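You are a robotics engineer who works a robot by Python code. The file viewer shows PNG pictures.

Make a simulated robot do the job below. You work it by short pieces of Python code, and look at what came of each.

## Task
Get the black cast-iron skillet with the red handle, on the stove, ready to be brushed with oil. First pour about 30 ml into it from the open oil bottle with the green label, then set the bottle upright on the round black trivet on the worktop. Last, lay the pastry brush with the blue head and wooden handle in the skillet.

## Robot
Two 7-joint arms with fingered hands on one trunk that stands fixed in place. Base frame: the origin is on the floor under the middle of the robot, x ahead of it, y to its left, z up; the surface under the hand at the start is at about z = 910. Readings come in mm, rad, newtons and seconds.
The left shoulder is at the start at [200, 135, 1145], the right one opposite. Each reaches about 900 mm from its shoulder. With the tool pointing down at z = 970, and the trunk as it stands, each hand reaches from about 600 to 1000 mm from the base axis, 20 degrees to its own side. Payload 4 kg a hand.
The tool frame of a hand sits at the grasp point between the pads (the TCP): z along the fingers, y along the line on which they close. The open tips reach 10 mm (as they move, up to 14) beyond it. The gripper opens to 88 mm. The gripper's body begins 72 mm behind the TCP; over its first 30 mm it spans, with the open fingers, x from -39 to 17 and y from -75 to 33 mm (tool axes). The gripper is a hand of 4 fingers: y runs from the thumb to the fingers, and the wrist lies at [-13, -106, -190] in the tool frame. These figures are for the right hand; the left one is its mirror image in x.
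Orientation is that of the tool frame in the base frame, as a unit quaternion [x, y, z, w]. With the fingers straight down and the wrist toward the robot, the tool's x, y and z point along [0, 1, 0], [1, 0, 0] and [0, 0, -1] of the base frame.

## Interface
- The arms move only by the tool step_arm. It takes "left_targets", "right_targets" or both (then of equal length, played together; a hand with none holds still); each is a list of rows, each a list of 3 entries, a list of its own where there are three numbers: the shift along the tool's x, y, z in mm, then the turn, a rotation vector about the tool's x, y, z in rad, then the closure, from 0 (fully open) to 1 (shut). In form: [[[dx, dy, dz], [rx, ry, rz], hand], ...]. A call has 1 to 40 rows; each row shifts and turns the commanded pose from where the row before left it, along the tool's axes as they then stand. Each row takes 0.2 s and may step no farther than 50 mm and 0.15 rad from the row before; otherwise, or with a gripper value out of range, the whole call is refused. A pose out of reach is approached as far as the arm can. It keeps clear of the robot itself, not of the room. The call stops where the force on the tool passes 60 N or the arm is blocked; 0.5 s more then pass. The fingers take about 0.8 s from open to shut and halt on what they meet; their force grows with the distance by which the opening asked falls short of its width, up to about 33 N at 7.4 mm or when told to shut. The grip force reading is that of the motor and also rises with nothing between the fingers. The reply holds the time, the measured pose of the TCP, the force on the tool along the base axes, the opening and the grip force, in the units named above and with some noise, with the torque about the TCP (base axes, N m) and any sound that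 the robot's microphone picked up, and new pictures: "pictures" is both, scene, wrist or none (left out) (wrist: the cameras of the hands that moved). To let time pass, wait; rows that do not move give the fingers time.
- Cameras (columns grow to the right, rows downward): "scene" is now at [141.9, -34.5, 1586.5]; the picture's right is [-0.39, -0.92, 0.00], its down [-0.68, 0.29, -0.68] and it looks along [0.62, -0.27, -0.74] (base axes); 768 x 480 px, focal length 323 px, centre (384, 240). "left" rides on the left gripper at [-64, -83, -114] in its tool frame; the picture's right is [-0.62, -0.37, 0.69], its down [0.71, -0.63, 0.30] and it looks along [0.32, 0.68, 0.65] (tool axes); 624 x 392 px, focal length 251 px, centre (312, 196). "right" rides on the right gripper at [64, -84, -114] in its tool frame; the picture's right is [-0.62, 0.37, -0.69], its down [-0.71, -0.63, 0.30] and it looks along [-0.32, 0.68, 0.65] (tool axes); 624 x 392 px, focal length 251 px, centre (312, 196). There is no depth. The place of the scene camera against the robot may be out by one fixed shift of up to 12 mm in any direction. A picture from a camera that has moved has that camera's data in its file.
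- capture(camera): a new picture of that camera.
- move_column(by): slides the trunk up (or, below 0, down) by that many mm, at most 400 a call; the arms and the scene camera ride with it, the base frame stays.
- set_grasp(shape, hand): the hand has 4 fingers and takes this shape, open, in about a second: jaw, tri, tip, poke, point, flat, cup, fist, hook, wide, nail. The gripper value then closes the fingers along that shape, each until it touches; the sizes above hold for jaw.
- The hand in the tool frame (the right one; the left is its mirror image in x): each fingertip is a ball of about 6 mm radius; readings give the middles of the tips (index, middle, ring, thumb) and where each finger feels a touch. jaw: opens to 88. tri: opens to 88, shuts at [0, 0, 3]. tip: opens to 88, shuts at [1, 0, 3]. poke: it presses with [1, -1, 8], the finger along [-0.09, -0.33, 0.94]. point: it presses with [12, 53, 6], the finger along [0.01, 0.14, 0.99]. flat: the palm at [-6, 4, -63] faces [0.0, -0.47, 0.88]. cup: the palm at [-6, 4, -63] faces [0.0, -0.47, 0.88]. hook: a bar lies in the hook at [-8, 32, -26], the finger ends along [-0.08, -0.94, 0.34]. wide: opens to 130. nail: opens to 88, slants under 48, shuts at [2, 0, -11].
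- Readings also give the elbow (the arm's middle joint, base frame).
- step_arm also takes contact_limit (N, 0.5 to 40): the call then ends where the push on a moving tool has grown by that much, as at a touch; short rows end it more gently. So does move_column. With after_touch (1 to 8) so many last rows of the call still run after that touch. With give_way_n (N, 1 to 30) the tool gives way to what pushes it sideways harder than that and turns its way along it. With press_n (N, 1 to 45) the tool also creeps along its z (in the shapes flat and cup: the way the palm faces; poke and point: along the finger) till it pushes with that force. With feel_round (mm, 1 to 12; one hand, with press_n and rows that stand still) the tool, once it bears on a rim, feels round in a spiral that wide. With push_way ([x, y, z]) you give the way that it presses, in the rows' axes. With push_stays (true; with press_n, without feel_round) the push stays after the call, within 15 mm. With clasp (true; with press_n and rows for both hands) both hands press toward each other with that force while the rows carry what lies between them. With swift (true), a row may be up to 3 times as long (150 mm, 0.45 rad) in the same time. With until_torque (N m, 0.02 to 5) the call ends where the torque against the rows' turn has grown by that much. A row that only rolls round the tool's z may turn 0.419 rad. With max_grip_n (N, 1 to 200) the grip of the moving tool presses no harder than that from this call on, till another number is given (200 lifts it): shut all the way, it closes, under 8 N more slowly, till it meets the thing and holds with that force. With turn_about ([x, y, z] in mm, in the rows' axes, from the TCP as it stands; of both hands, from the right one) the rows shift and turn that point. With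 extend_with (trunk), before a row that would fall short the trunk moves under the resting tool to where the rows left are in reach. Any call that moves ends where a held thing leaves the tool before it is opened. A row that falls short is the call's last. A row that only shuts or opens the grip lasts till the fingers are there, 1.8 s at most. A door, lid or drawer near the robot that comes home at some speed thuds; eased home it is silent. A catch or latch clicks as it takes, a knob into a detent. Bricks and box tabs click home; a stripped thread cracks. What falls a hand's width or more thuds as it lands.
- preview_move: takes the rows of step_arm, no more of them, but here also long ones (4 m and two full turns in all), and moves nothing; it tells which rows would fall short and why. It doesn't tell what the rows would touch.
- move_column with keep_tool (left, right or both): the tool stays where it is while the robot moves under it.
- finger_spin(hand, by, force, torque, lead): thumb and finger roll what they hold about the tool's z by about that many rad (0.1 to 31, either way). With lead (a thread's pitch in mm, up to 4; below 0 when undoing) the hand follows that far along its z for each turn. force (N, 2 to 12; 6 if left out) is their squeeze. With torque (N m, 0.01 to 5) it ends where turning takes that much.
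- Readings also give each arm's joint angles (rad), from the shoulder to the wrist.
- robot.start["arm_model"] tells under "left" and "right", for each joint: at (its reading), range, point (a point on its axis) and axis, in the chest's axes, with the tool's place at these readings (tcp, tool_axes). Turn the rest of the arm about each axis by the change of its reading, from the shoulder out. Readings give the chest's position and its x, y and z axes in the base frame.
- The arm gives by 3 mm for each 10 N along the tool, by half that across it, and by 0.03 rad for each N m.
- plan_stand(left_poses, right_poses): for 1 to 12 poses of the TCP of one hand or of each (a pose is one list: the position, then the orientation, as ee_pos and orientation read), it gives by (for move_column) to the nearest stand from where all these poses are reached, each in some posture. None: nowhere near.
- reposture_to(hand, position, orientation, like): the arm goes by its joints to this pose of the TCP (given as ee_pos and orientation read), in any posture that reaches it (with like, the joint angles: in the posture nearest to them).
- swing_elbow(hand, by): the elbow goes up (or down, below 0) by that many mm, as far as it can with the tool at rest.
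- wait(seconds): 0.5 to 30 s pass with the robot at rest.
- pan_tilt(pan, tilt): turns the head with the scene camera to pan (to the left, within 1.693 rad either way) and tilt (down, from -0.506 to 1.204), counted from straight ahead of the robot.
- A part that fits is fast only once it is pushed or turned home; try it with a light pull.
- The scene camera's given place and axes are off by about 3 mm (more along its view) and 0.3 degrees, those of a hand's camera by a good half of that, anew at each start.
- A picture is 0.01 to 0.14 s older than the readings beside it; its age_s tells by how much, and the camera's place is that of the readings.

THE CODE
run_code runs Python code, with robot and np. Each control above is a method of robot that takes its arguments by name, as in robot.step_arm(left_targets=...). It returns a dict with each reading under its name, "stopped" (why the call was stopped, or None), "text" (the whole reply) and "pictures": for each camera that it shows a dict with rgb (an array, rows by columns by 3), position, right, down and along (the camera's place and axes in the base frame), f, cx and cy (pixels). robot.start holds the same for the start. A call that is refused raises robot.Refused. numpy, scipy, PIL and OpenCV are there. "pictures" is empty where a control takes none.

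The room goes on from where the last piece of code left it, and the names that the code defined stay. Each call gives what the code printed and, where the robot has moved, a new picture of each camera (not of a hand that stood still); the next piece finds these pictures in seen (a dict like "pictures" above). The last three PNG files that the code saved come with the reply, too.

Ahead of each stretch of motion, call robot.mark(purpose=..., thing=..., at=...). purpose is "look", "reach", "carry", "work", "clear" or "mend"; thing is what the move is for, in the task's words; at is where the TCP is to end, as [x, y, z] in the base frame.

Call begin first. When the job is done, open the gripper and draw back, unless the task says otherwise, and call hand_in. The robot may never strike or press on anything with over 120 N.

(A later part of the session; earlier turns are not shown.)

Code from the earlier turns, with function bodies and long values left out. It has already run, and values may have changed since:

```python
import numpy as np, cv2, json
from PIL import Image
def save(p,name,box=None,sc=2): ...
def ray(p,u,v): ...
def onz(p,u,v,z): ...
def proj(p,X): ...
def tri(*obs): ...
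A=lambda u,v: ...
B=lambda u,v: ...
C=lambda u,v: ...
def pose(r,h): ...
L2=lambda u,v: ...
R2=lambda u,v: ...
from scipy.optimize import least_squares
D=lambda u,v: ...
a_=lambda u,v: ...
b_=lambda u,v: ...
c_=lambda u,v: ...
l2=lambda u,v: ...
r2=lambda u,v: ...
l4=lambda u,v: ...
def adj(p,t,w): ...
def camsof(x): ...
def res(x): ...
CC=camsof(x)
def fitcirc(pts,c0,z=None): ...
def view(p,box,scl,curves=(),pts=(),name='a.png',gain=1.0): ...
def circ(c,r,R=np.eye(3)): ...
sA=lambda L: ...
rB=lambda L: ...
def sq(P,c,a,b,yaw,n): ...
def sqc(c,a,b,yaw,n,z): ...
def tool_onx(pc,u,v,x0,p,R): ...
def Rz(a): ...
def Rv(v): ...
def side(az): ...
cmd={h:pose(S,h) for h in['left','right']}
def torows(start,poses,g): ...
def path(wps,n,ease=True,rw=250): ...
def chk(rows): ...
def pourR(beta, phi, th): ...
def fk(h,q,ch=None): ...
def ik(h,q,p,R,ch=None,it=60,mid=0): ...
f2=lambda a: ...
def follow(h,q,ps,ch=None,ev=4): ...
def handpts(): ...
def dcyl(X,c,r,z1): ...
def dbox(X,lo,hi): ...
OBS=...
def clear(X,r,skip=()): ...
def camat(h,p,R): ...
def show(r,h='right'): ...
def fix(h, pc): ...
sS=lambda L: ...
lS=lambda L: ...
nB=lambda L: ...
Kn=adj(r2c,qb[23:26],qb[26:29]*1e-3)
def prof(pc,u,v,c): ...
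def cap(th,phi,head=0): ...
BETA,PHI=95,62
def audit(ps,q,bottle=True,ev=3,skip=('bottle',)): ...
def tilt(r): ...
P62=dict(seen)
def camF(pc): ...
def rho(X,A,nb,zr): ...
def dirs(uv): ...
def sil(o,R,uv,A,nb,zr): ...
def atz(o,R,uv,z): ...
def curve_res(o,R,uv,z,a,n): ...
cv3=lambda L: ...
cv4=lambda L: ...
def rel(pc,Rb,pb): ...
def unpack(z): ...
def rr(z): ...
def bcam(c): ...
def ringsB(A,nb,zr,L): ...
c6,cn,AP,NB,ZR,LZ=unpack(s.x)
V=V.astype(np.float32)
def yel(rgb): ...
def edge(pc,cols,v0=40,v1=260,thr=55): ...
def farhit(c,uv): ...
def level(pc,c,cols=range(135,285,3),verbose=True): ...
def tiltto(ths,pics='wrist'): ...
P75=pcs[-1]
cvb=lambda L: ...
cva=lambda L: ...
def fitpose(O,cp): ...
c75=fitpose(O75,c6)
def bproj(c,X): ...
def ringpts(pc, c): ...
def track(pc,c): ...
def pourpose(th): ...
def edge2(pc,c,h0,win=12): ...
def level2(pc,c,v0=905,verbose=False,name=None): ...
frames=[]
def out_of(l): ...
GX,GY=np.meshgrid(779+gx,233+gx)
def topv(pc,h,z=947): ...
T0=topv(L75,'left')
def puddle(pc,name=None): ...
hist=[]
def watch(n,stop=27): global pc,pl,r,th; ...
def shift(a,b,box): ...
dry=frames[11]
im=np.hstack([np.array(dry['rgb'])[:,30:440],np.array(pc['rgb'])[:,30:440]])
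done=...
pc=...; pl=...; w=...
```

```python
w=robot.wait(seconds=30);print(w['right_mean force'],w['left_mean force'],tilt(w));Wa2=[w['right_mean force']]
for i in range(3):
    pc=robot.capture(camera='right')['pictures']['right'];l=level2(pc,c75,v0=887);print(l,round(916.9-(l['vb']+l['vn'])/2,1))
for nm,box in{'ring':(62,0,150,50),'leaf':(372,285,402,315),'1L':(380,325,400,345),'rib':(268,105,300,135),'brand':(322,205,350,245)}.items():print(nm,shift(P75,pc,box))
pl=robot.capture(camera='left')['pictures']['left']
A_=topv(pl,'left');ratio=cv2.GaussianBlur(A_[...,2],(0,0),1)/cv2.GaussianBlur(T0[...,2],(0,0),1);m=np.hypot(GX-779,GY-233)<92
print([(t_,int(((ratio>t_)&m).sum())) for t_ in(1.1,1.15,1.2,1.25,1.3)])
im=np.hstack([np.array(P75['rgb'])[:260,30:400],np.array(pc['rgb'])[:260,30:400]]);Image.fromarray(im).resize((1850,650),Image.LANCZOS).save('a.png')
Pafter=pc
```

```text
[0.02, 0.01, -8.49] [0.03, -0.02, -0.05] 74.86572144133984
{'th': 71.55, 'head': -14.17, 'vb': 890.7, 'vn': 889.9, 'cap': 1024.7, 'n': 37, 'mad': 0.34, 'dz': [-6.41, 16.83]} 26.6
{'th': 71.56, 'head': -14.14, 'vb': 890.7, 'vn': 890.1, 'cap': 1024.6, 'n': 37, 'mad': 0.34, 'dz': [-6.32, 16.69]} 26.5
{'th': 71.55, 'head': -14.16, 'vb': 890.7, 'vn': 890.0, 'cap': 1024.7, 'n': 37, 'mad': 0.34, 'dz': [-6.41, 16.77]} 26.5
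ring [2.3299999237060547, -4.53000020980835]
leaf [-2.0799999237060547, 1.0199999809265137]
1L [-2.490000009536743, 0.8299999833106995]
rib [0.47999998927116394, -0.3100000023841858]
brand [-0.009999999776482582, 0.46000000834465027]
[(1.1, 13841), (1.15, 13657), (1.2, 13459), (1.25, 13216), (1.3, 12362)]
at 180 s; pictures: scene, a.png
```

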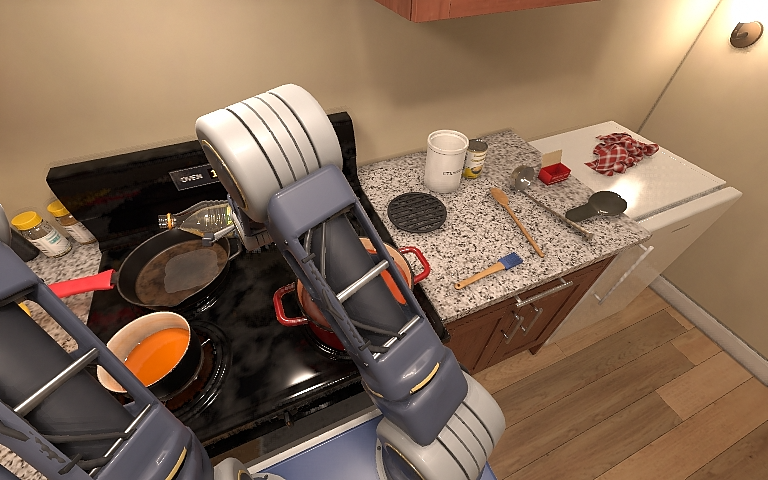

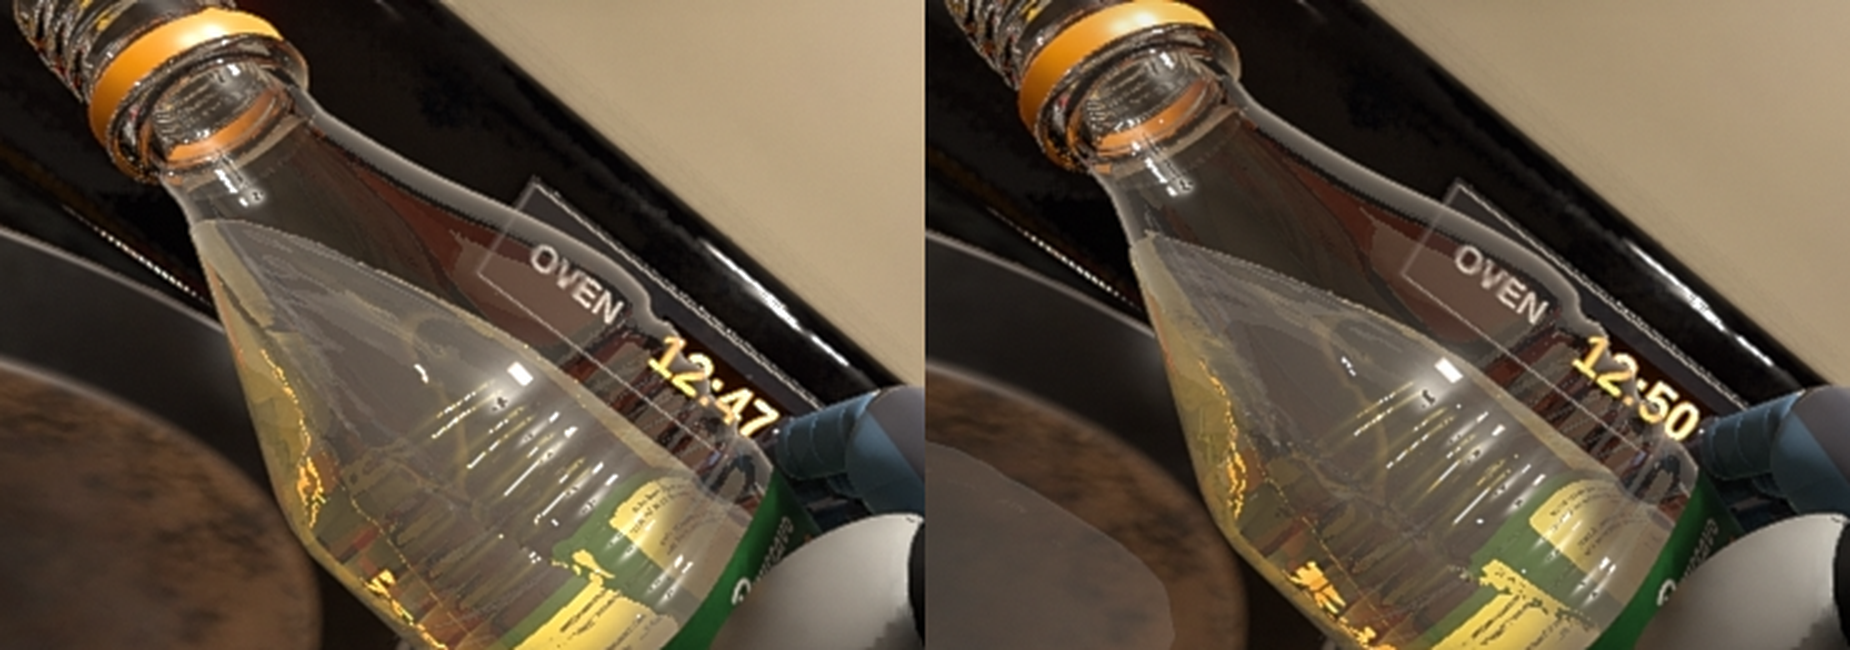

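```python
def nearhit(c,uv):
    d=dirs(uv)@c[1].T;T_=np.arange(60,260,0.25);X=c[0]+d[:,None]*T_[None,:,None];f=rho(X,AP,NB,ZR);return np.array([X[i,np.where(f[i]<0)[0][0]] for i in range(len(uv))])
cb,_=track(P75,c75)
boxes={'ringL':(62,15,95,60),'ringT':(90,2,146,22),'leaf':(372,285,402,315),'1L':(380,325,400,345),'brand':(322,205,350,245),'rib':(278,112,296,132)}
Xr=circ([0,0,254],17);px=bproj(cb,Xr);near=np.linalg.norm(Xr-cb[0],axis=1)<np.linalg.norm(np.array([0,0,254])-cb[0])+3
pick=lambda t:Xr[near][np.linalg.norm(px[near]-t,axis=1).argmin()]
X3=np.array([pick([72,35]),pick([115,9])]+list(nearhit(cb,[(387,298),(390,334),(337,222)])))
print(X3)
def pose6(pc):
    sh=np.array([shift(P75,pc,boxes[k]) for k in list(boxes)[:5]]);tg=bproj(cb,X3)+sh
    def mk(z):
        R_=Rv(z[3:]*1e-3);g=np.array([0,0,118.]);return (g+R_@(cb[0]-g)+z[:3],R_@cb[1])
    s=least_squares(lambda z:np.r_[((bproj(mk(z),X3)-tg)/0.25).ravel(),z[:3]/0.5,z[3:]/np.array([30,30,8])],np.zeros(6));return mk(s.x),s.x,sh,s.fun
def level3(pc,c,v0):
    o,F=camF(fix('right',pc));up=c[1]@F.T@np.array([0,0,1.]);d=V@up.astype(np.float32);k=int(v0*1000/8);h0=np.partition(d[::8],k)[k]
    uv,up=edge2(pc,c,h0,win=9);P=farhit(c,uv);P=P[~np.isnan(P[:,0])];h=P@up
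    return [float(round((d<np.median(h[(P[:,2]>=a)&(P[:,2]<b)])).sum()/1000,1)) for a,b in((150,175),(175,195),(195,212),(212,235))]
print('before',level3(P75,cb,917))
for nm,pp,v0 in(('dry80',dry,917),('after',Pafter,890)):
    c_,z,sh,fun=pose6(pp);print(nm,f2(z),sh.ravel(),np.round(fun[:10],1),level3(pp,c_,v0))
```

```text
[[ -4.4  16.4 254. ]
 [-16.7   3.  254. ]
 [-39.2   8.1  77.1]
 [-37.3  21.6  66.1]
 [-39.3   2.2 129.4]]
before [913.7, 915.3, 918.9, 918.5]
dry80 [-0.13, -0.04, -0.18, -2.96, 3.11, 0.85] [ 0.6 -1.1  0.7 -1.1 -0.8  0.2 -0.6  0.3 -0.2 -0.1] [-0.  -0.4  0.   0.4  1.   0.1 -0.4 -0.3 -0.4  0.3] [912.4, 914.8, 918.6, 918.1]
after [-0.44, -0.02, -0.41, -6.08, 17.86, 2.7] [ 1.9 -4.8  2.8 -4.4 -2.1  1.  -2.5  0.8 -0.   0.5] [ 0.  -0.5 -0.   0.4  0.8 -0.2 -0.1 -0.1 -0.4  0.5] [890.6, 893.5, 894.8, 886.3]
at 180 s; pictures: none, as the robot has not moved
```

```python
RR_=np.hypot(GX-779,GY-233);refm=(RR_>88)&(RR_<97)&(GX>740)
def puddle2(pl,name=None):
    A_=topv(pl,'left');ratio=cv2.GaussianBlur(A_[...,2],(0,0),1)/cv2.GaussianBlur(T0[...,2],(0,0),1);ratio/=np.median(ratio[refm])
    k=cv2.morphologyEx(((ratio>1.2)&(RR_<98)).astype(np.uint8),cv2.MORPH_OPEN,np.ones((9,9)));cs,_=cv2.findContours(k,cv2.RETR_EXTERNAL,cv2.CHAIN_APPROX_NONE);c=max(cs,key=cv2.contourArea)
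    if name:
        im=np.clip(A_*1.5,0,255).astype(np.uint8);im=cv2.resize(im,None,fx=4,fy=4,interpolation=cv2.INTER_CUBIC);cv2.polylines(im,[c*4+2],True,(0,255,0),1);Image.fromarray(im).save(name)
    return cv2.contourArea(c)
a0=puddle2(pl);print(a0)
assert 12500<a0<14500
r=tiltto([75.6,77,78.6,80.1,81.3,82.0,82.3,82.4],'none');th=82.4
done=False
for i in range(10):
    w=robot.wait(seconds=0.5);pl=robot.capture(camera='left')['pictures']['left'];ar=puddle2(pl);s_=''
    if i%3==1:
        pc=robot.capture(camera='right')['pictures']['right'];l=level2(pc,c75,v0=885);s_=(l['th'],l['head'],round(out_of(l),1))
    print(w['clock'],round(tilt(w),2),ar,s_)
    if ar>a0*1.165:done=True;break
if done:
    r=tiltto([81.3,79.2,76.8,75.4,75]);th=75
    w=robot.wait(seconds=3)
    for i in range(2):
        pc=robot.capture(camera='right')['pictures']['right'];c_,z,sh,fun=pose6(pc);print(level2(pc,c75,v0=885),level3(pc,c_,885))
    pl=robot.capture(camera='left')['pictures']['left']
print(done,puddle2(pl,'b.png'))
```

```text
13536.0
183.1 82.22 13734.5 
184.5 82.22 14112.5 (78.8, 2.07, 30.3)
185.9 82.22 14460.5 
187.4 82.22 14809.5 
188.8 82.22 15143.5 (78.78, 1.83, 32.5)
190.9 82.22 15639.5 
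192.3 82.22 15967.0 
Traceback (most recent call last):
  File "code39", line 23, in <module>
    pc=robot.capture(camera='right')['pictures']['right'];c_,z,sh,fun=pose6(pc);print(level2(pc,c75,v0=885),level3(pc,c_,885))
                                                                      ~~~~~^^^^
  File "code38", line 11, in pose6
    sh=np.array([shift(P75,pc,boxes[k]) for k in list(boxes)[:5]]);tg=bproj(cb,X3)+sh
ValueError: setting an array element with a sequence. The requested array has an inhomogeneous shape after 1 dimensions. The detected shape was (5,) + inhomogeneous part.
at 198 s; pictures: scene
```

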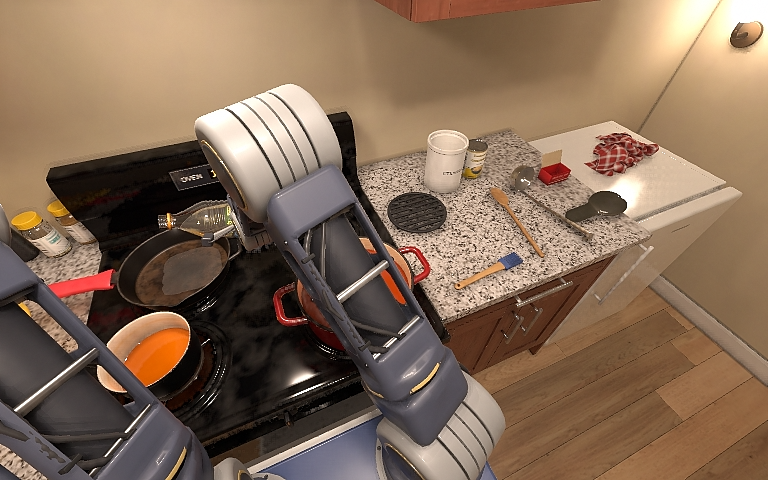

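```python
w=robot.wait(seconds=20);print(w['right_mean force'],tilt(w),w['right_touch'],w['right_grasp_force'])
pc=robot.capture(camera='right')['pictures']['right'];l=level2(pc,c75,v0=885,name='a.png');print(l,916.9-(l['vb']+l['vn'])/2)
pl=robot.capture(camera='left')['pictures']['left'];print(puddle2(pl,'b.png'))
Pafter2=pc
cs=robot.capture(camera='scene')['pictures']['scene'];view(cs,(375,150,565,310),6,name='c.png');Sfree=cs
```

```text
[-0.04, 0.0, -8.49] 75.00959734440721 [[5.2, 36.8, -18.1], [-9.1, 37.8, 2.6], [-22.1, 37.7, 0.9], [2.8, -36.4, -17.9]] 33.1
{'th': 71.38, 'head': -14.74, 'vb': 888.9, 'vn': 887.7, 'cap': 1027.0, 'n': 37, 'mad': 0.26, 'dz': [-6.15, 23.35]} 28.600000000000023
16364.0
at 218 s; pictures: scene, a.png, b.png, c.png
```

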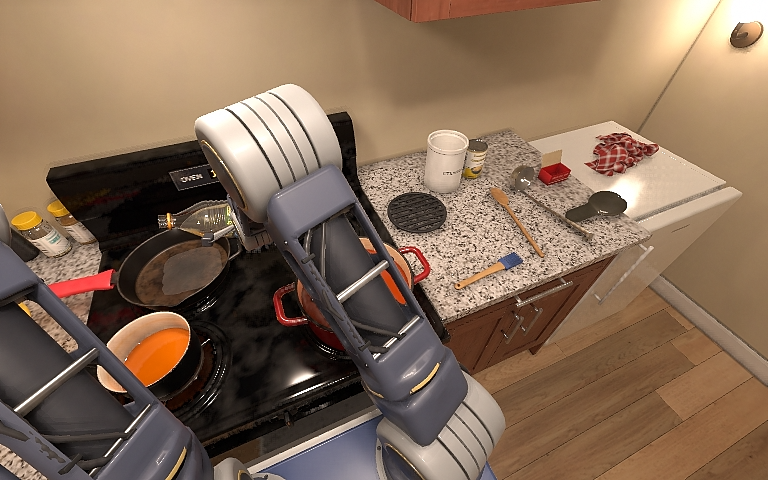

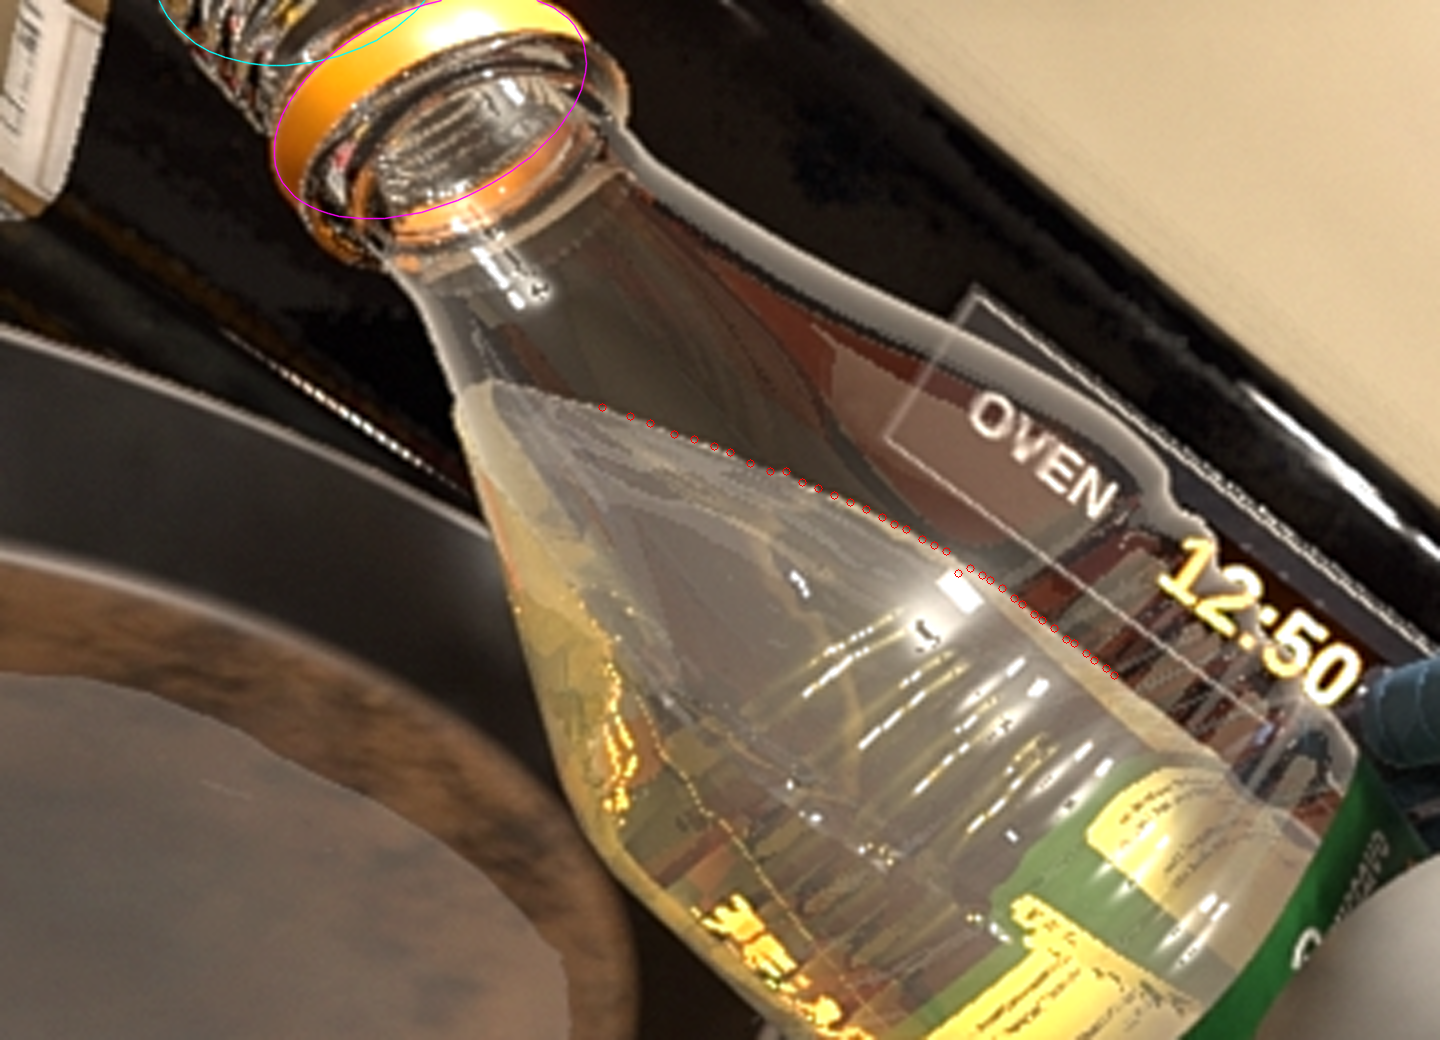

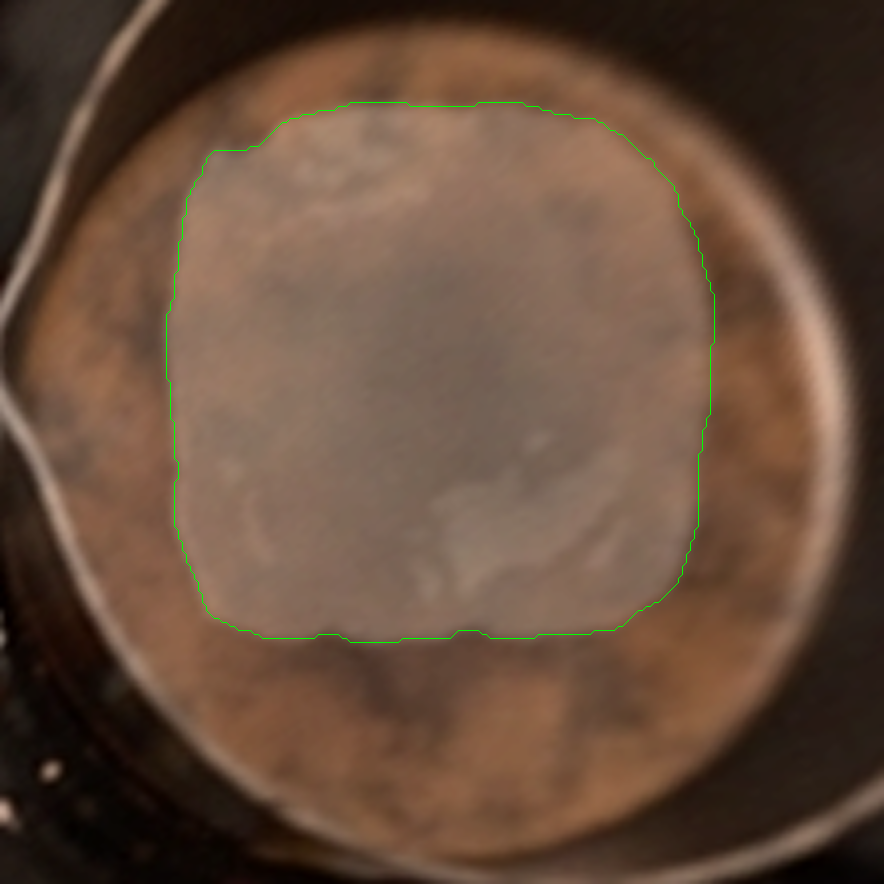

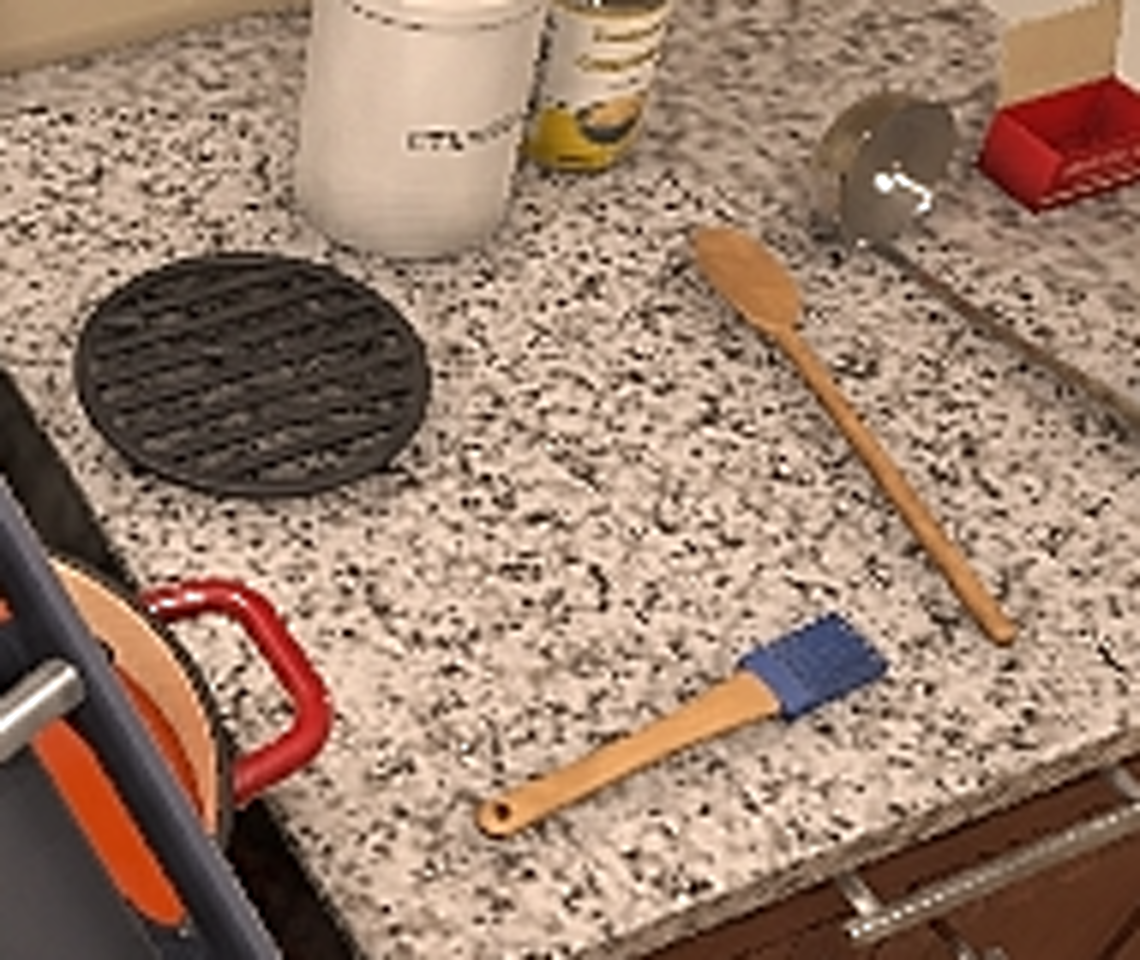

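```python
sf=fix('scene',Sfree);sF=lambda L:[(sf,375+u/6,150+v/6) for u,v in L]
pts=sF([(76,365),(110,295),(170,262),(250,251),(330,263),(400,305),(431,375)])+[(CC['right'],*b_(*q_)[1:]) for q_ in[(403,250),(500,143),(630,250),(440,170),(590,190)]]
print('trivet',fitcirc(pts,[770,-410,90,925]))
for z_ in(920,925,930):print(z_,fitcirc(pts,[770,-410,90],z_),fitcirc(sF([(76,365),(110,295),(170,262),(250,251),(330,263),(400,305),(431,375),(400,450),(280,495),(150,467)]),[770,-410,90],z_))
robot.mark(purpose='carry',thing='oil bottle to the trivet',at=[768,-411,1048])
r=tiltto([74.2,72,69,66,63.5,62.3,62]);w=robot.wait(seconds=1.5)
pc=robot.capture(camera='right')['pictures']['right'];P62b=pc
print(tilt(w));view(pc,(10,0,450,392),3,name='a.png')
view(Kn,(270,215,335,285),12,name='b.png',gain=1.4)
```

```text
trivet (array([ 757.1, -403.2,   86.8,  939.9]), np.float64(2.5901130373220838))
920 (array([ 772.7, -412.4,   91.5]), np.float64(4.064629132124352)) (array([ 775.1, -413.1,   90.9]), np.float64(2.045393851788262))
925 (array([ 768.8, -410.1,   90.3]), np.float64(3.7007400284126817)) (array([ 770.4, -410.3,   90.2]), np.float64(2.0299891162902384))
930 (array([ 764.9, -407.8,   89.2]), np.float64(3.3330091112001554)) (array([ 765.6, -407.5,   89.5]), np.float64(2.0145844645218887))
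62.166954531176124
at 222 s; pictures: scene, right, a.png, b.png
```

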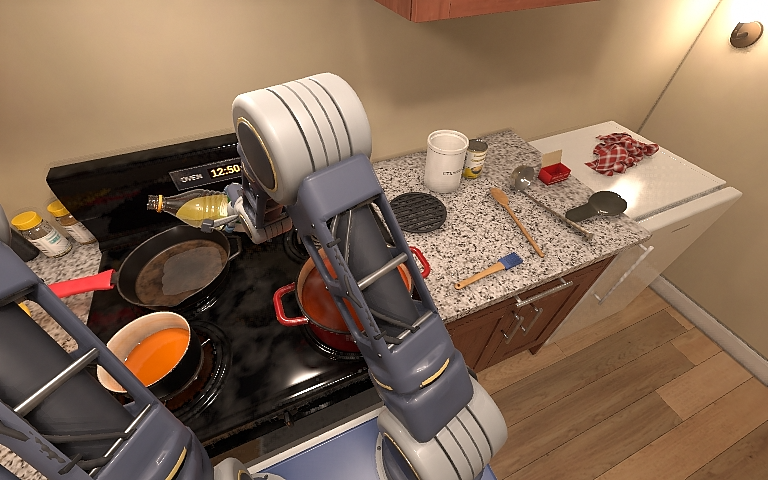

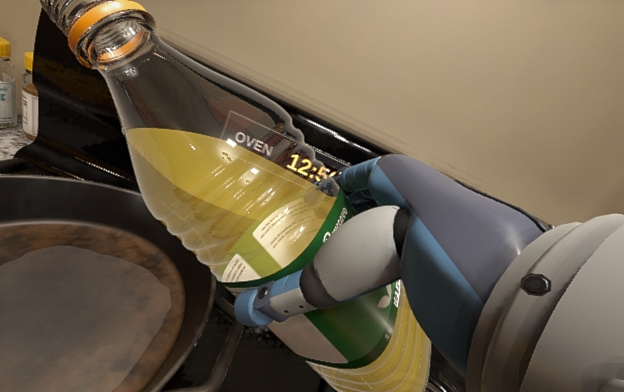

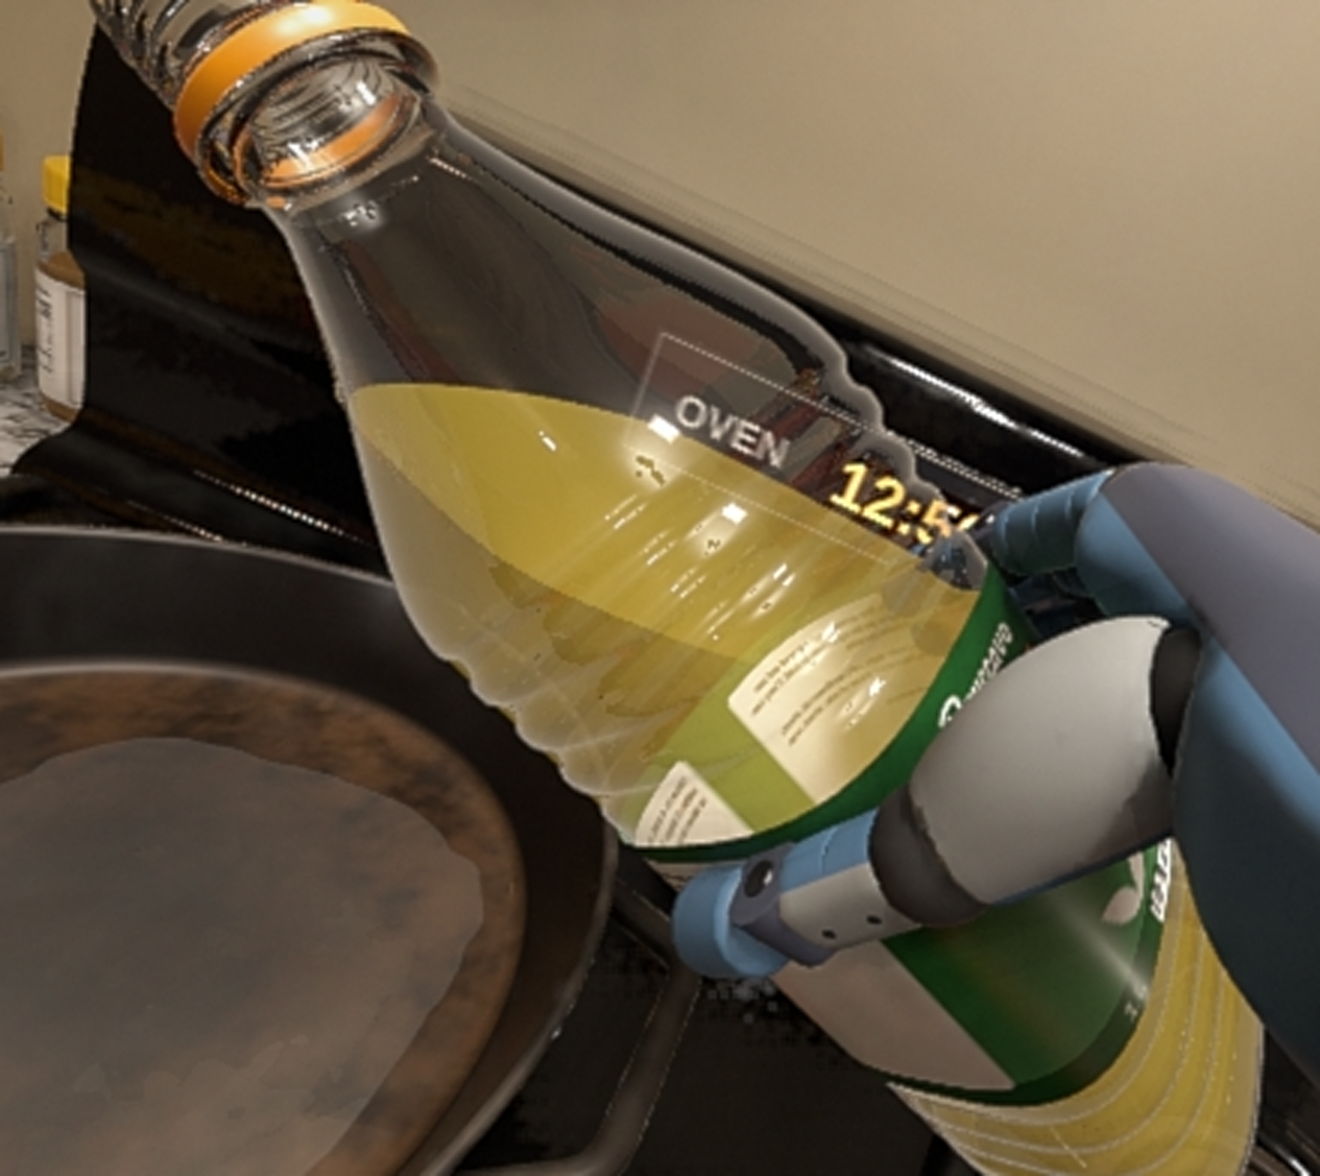

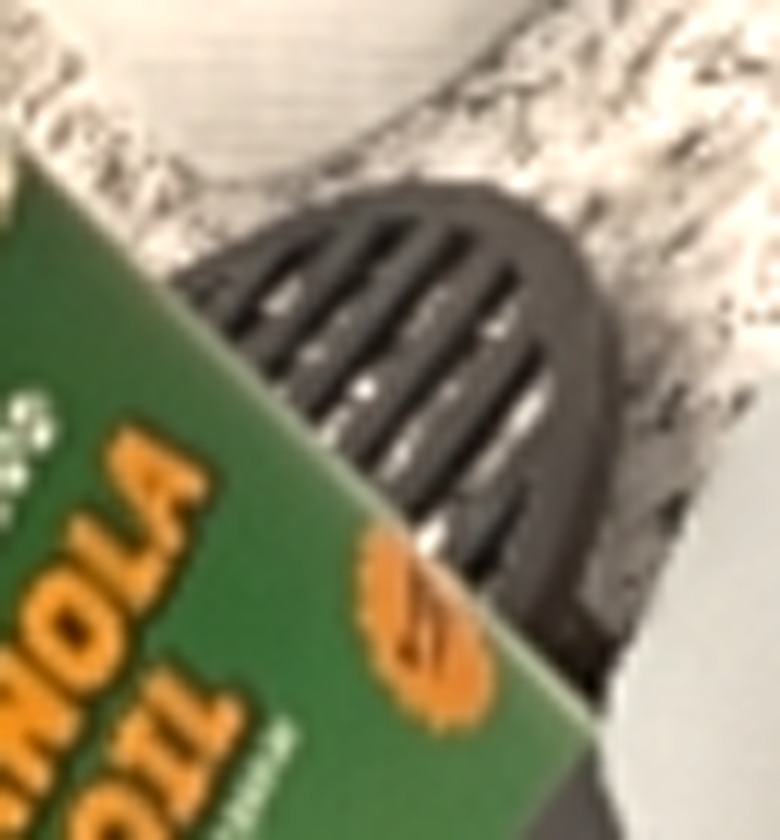

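```python
def tmatch(a,b,u,v,h=8,s_=13,up=4):
    f=lambda p:cv2.resize(np.array(p['rgb']),None,fx=up,fy=up,interpolation=cv2.INTER_CUBIC).astype(np.float32)
    A_,B_=f(a),f(b);t=A_[(v-h)*up:(v+h)*up,(u-h)*up:(u+h)*up];y0=max(0,v-h-s_);x0=u-h-s_
    m=cv2.matchTemplate(B_[y0*up:(v+h+s_)*up,x0*up:(u+h+s_)*up],t,cv2.TM_CCOEFF_NORMED);j=np.unravel_index(m.argmax(),m.shape)
    return np.array([x0+j[1]/up-(u-h),y0+j[0]/up-(v-h)]),float(m.max())
def farout(c,uv):
    d=dirs(uv)@c[1].T;T_=np.arange(60,260,0.25);X=c[0]+d[:,None]*T_[None,:,None];f=rho(X,AP,NB,ZR);return np.array([X[i,np.where(f[i]<0)[0][-1]] for i in range(len(uv))])
Xr=circ([0,0,254],17);px=bproj(c6,Xr);near=np.linalg.norm(Xr-c6[0],axis=1)<np.linalg.norm(np.array([0,0,254])-c6[0])+6
pk=lambda t:Xr[near][np.linalg.norm(px[near]-t,axis=1).argmin()]
FT=[((69,48),pk([69,48])),((135,22),pk([135,22])),((388,299),nearhit(c6,[(388,299)])[0]),((352,360),nearhit(c6,[(352,360)])[0]),((340,214),nearhit(c6,[(340,214)])[0]),((257,236),farout(c6,[(257,236)])[0]),((240,259),farout(c6,[(240,259)])[0])]
def pose7(pc):
    M=[tmatch(P62['right'],pc,*uv) for uv,_ in FT];X=np.array([x_ for _,x_ in FT]);tg=bproj(c6,X)+np.array([m[0] for m in M])
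    def mk(z):
        R_=Rv(z[3:]*1e-3);g=np.array([0,0,118.]);return (g+R_@(c6[0]-g)+z[:3],R_@c6[1])
    s=least_squares(lambda z:np.r_[((bproj(mk(z),X)-tg)/0.3).ravel(),z[:3]/2,z[3:]/np.array([50,50,20])],np.zeros(6),loss='soft_l1')
    print([(f2(m[0]),round(m[1],2)) for m in M],f2(s.x),np.round(s.fun[:14],1));return mk(s.x)
def level4(pc,c):
    o,F=camF(fix('right',pc));up=c[1]@F.T@np.array([0,0,1.]);d=V@up.astype(np.float32)
    uv=edge(pc,range(135,290,2));P=farhit(c,uv);P=P[~np.isnan(P[:,0])];h=P@up
    return round(np.degrees(np.arccos(up[2])),2),[float(round((d<np.median(h[(P[:,2]>=a)&(P[:,2]<b)])).sum()/1000,1)) for a,b in((150,172),(172,195),(195,210),(210,230))]
c6b=pose7(P62b)
print(level4(P62['right'],c6),level4(P62b,c6b))
nb_=[(Kn,270+u/12,215+v/12) for u,v in[(180,280),(330,205),(450,182),(560,225),(605,330),(595,450)]]
print('trivet',fitcirc(pts+nb_,[770,-410,90,925]))
def inhand(pc,c,r):
    o,F=camF(fix('right',pc));Rb=F@c[1].T;pb=o-Rb@c[0];p,R=pose(r,'right');return R.T@(pb-p),R.T@Rb
bh,Rh=inhand(P62b,c6b,w);print('base in tool',bh,'axis',np.round(Rh[:,2],3).tolist())
```

```text
[([4.75, -10.25], 0.91), ([6.75, -8.25], 0.98), ([-4.0, 2.25], 0.99), ([-5.25, 0.75], 0.98), ([0.0, 1.0], 0.94), ([-2.0, -1.75], 0.99), ([-3.0, -2.5], 0.99)] [-0.83, -0.2, -0.83, -17.53, 35.83, 0.58] [-0.  -1.1 -0.2  1.7  0.7 -0.3 -0.7  0.   0.1  0.4 -0.4 -0.6  0.8  0.3]
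(np.float64(60.43), [939.7, 939.9, 947.6, 951.1]) (np.float64(58.33), [909.7, 911.9, 920.4, 922.8])
trivet (array([ 767.2, -408.6,   89.4,  927.4]), np.float64(3.40310310055159))
base in tool [-122.6   -5.4    9.5] axis [0.998, 0.044, -0.053]
at 222 s; pictures: none, as the robot has not moved
```

```python
TV=np.array([767,-409,927.])
def placepose(az,bh,ax,dz):
    R=side(az);a=R@ax;v=np.cross(a,[0,0,1]);R=Rv(v/np.linalg.norm(v)*np.arcsin(np.linalg.norm(v)))@R
    return TV+[0,0,dz]-R@bh,R
pT=placepose(33,bh,Rh[:,2],30)
OBS['triv']=lambda X:dcyl(X,TV[:2],90,927)
wps=[cmd['right'],(np.array([790,50,1118.]),pourR(BETA,PHI,42)),(np.array([785,-75,1158.]),pourR(BETA,PHI-3,15)),(np.array([772,-240,1165.]),side(45)),(np.array([762,-375,1135.]),placepose(35,bh,Rh[:,2],0)[1]),pT]
psB=path(wps,27);rowsB=torows(cmd['right'],psB,1.0);print(chk(rowsB),pT[0])
audit(psB+[placepose(33,bh,Rh[:,2],0)],np.array(w['right_joint angles']),ev=3)
pv=robot.preview_move(right_targets=rowsB)['text'];print(pv)
if 'every row is in reach' in pv:
    robot.mark(purpose='carry',thing='oil bottle to the trivet',at=placepose(33,bh,Rh[:,2],0)[0].tolist())
    r=robot.step_arm(right_targets=rowsB,pictures='none');cmd['right']=psB[-1];show(r)
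    Pov=robot.capture(camera='right')['pictures']['right'];view(Pov,(10,0,450,392),3,name='a.png')
```

```text
(np.float64(29.021456157796845), np.float64(0.09792422912952269)) [ 764.5 -410.7 1080. ]
0 [ 791.4   78.2 1083.1] [-0.24, 0.58, 0.07, 1.98, 0.01, -0.61, 0.51] 0.0 hand {'skilh': 65} arm {} bot {'skil': 56, 'top': 69, 'stove': 39, 'skilh': 39}
3 [ 790.4   59.6 1109.9] [-0.03, 0.56, 0.23, 2.01, -0.21, -0.66, 0.8] 0.0 hand {} arm {} bot {'stove': 49, 'skilh': 58}
6 [ 788.7   16.8 1135.3] [0.23, 0.57, 0.37, 2.04, -0.47, -0.76, 1.13] 0.0 hand {} arm {} bot {'stove': 63}
9 [ 786.2  -49.1 1154.5] [0.45, 0.58, 0.43, 2.06, -0.68, -0.87, 1.4] 0.0 hand {'pot': 67} arm {} bot {}
12 [ 782.3 -116.3 1161. ] [0.58, 0.61, 0.43, 2.09, -0.72, -0.99, 1.54] 0.0 hand {'pot': 51, 'poth': 58} arm {} bot {}
15 [ 776.3 -187.9 1164.2] [0.68, 0.62, 0.41, 2.12, -0.66, -1.07, 1.61] 0.0 hand {'pot': 45, 'poth': 44} arm {} bot {}
18 [ 770.  -263.6 1163.9] [0.77, 0.62, 0.37, 2.11, -0.63, -1.08, 1.64] 0.0 hand {'pot': 60, 'poth': 44} arm {} bot {}
21 [ 763.1 -346.7 1146.9] [0.84, 0.68, 0.3, 2.03, -0.68, -1.08, 1.65] 0.0 hand {'poth': 64} arm {} bot {}
24 [ 763.1 -400.3 1103.2] [0.88, 0.81, 0.25, 1.92, -0.72, -1.11, 1.63] 0.0 hand {'crock': 49} arm {} bot {'top': 63, 'stove': 69, 'triv': 48}
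27 [ 764.5 -410.7 1050. ] [0.88, 0.95, 0.23, 1.87, -0.72, -1.17, 1.58] 0.0 hand {'crock': 41} arm {} bot {'top': 10, 'stove': 68, 'triv': -4}
every row is in reach
right fingertips at the last pose, as now bent (base frame): [[790.0, -442.0, 1084.0], [789.0, -443.0, 1071.0], [786.0, -446.0, 1059.0], [743.0, -373.0, 1080.0]]
stopped None t 228.0
  right_ee_pos [764.3, -409.1, 1080.8]
  right_orientation [0.692, 0.22, 0.663, -0.18]
  right_ft_force [-0.1, 0.0, -8.9]
  right_wrist_torque [0.0, 0.01, 0.01]
  right_grip_width 73.7
  right_grasp_force 33.1
  right_shape wide
  right_fingertips [[3.2, 41.6, 3.8], [-9.7, 40.9, 4.1], [-23.9, 40.6, -0.5], [2.8, -41.1, 3.2]]
  right_touch [[5.1, 35.8, -17.1], [-9.7, 38.6, 4.2], [-24.3, 37.2, 1.1], [1.8, -36.3, -17.8]]
  right_joint angles [0.848, 0.857, 0.194, 1.901, -0.707, -1.157, 1.642]
  right_elbow [399.8, -352.7, 1354.4]
  right joints allow a turn about the tool's z of [0.873, -5.236]
  chest position [202.3, -0.3, 1144.1]
at 228 s; pictures: scene, right, a.png
```

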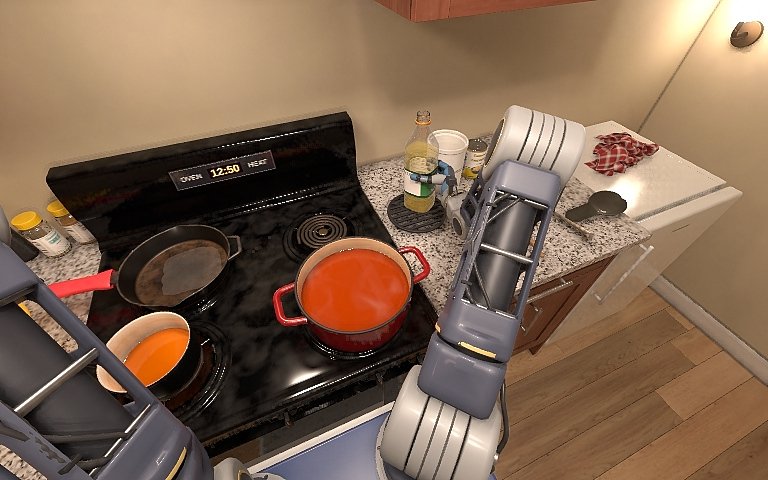

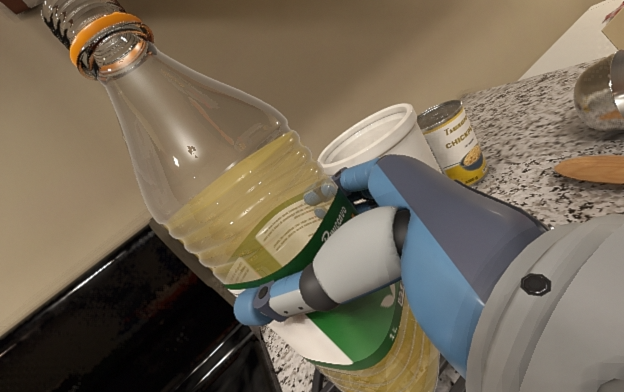

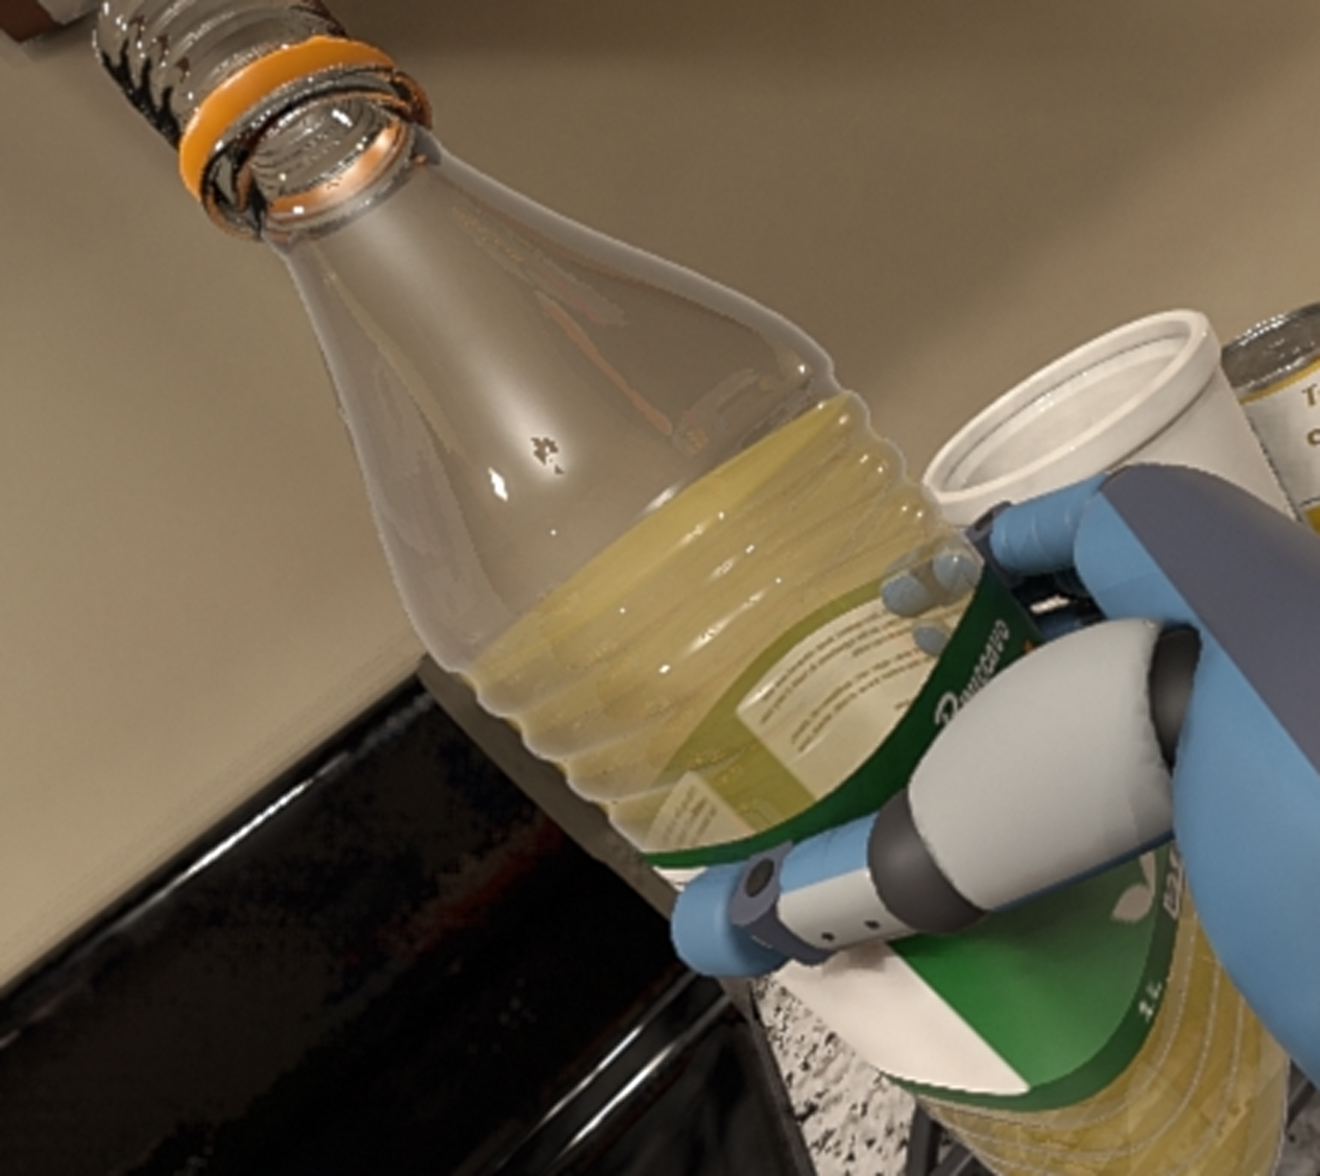

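```python
cT=pose7(Pov);bh,Rh=inhand(Pov,cT,r);print('base in tool',bh,'axis',np.round(Rh[:,2],3).tolist())
p,R=pose(r,'right');print('base now',p+R@bh,'axis now',np.round(R@Rh[:,2],3).tolist())
ax=Rh[:,2];assert ax[0]>0.995
pa=placepose(33,bh,ax,12);ps=path([cmd['right'],pa],4)
r=robot.step_arm(right_targets=torows(cmd['right'],ps,1.0),contact_limit=5,pictures='none');cmd['right']=ps[-1];print(r['stopped'],r['right_ee_pos'],r['right_ft_force'])
if r['stopped'] is None:
    ps=[placepose(33,bh,ax,d) for d in np.arange(10,-13,-2.0)]
    r=robot.step_arm(right_targets=torows(cmd['right'],ps,1.0),contact_limit=6,pictures='none')
show(r);p,R=pose(r,'right');print('base now',p+R@bh,'axis now',np.round(R@Rh[:,2],3).tolist())
w=robot.wait(seconds=0.6);print(w['right_mean force'],w['right_wrist_torque'],w['right_ee_pos'])
```

```text
[([6.5, 1.0], 0.49), ([4.25, 3.5], 0.56), ([-0.5, 1.25], 0.92), ([-0.5, 2.0], 0.97), ([-1.0, 0.25], 0.96), ([0.75, 1.25], 0.89), ([0.25, 0.5], 0.93)] [-0.22, -0.28, 0.22, -22.19, -12.82, -1.49] [-0.6  2.3  1.1 -0.5  0.9  0.3 -1.2 -0.1  0.8 -1.2 -0.8 -0.6 -0.4  0.4]
base in tool [-122.3   -4.6    1.9] axis [0.999, 0.047, -0.004]
base now [ 760.6 -412.3  958.5] axis now [0.045, 0.024, 0.999]
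None [764.8, -407.5, 1061.5] [-0.3, -0.1, -7.9]
stopped stopped in row 8 (right hand): the force on the tool changed by as much as was asked; the commanded pose now lies on the row's line, as far along as the tool got t 231.5
  right_ee_pos [765.3, -409.4, 1051.4]
  right_orientation [0.677, 0.214, 0.679, -0.184]
  right_ft_force [-0.6, -0.3, -4.6]
  right_wrist_torque [-0.01, 0.06, 0.04]
  right_grip_width 73.6
  right_grasp_force 33.5
  right_shape wide
  right_fingertips [[3.7, 40.8, 3.8], [-9.7, 40.9, 4.1], [-23.0, 40.2, 1.8], [3.1, -41.0, 2.7]]
  right_touch [[5.5, 37.0, -17.8], [-9.7, 38.4, 3.9], [-23.2, 36.7, 1.2], [3.3, -35.9, -18.6]]
  right_joint angles [0.853, 0.955, 0.202, 1.873, -0.702, -1.236, 1.609]
  right_elbow [411.3, -366.7, 1325.5]
  right joints allow a turn about the tool's z of [0.873, -5.236]
  chest position [202.2, -0.3, 1144.1]
  stopped in row 8 (right hand) the force on the tool changed by as much as was asked; the commanded pose now lies on the row's line, as far along as the tool got
base now [ 766.2 -409.4  929. ] axis now [0.007, -0.002, 1.0]
[-0.38, -0.82, -4.86] [-0.01, 0.06, -0.03] [765.3, -409.4, 1051.4]
at 232 s; pictures: scene, right
```

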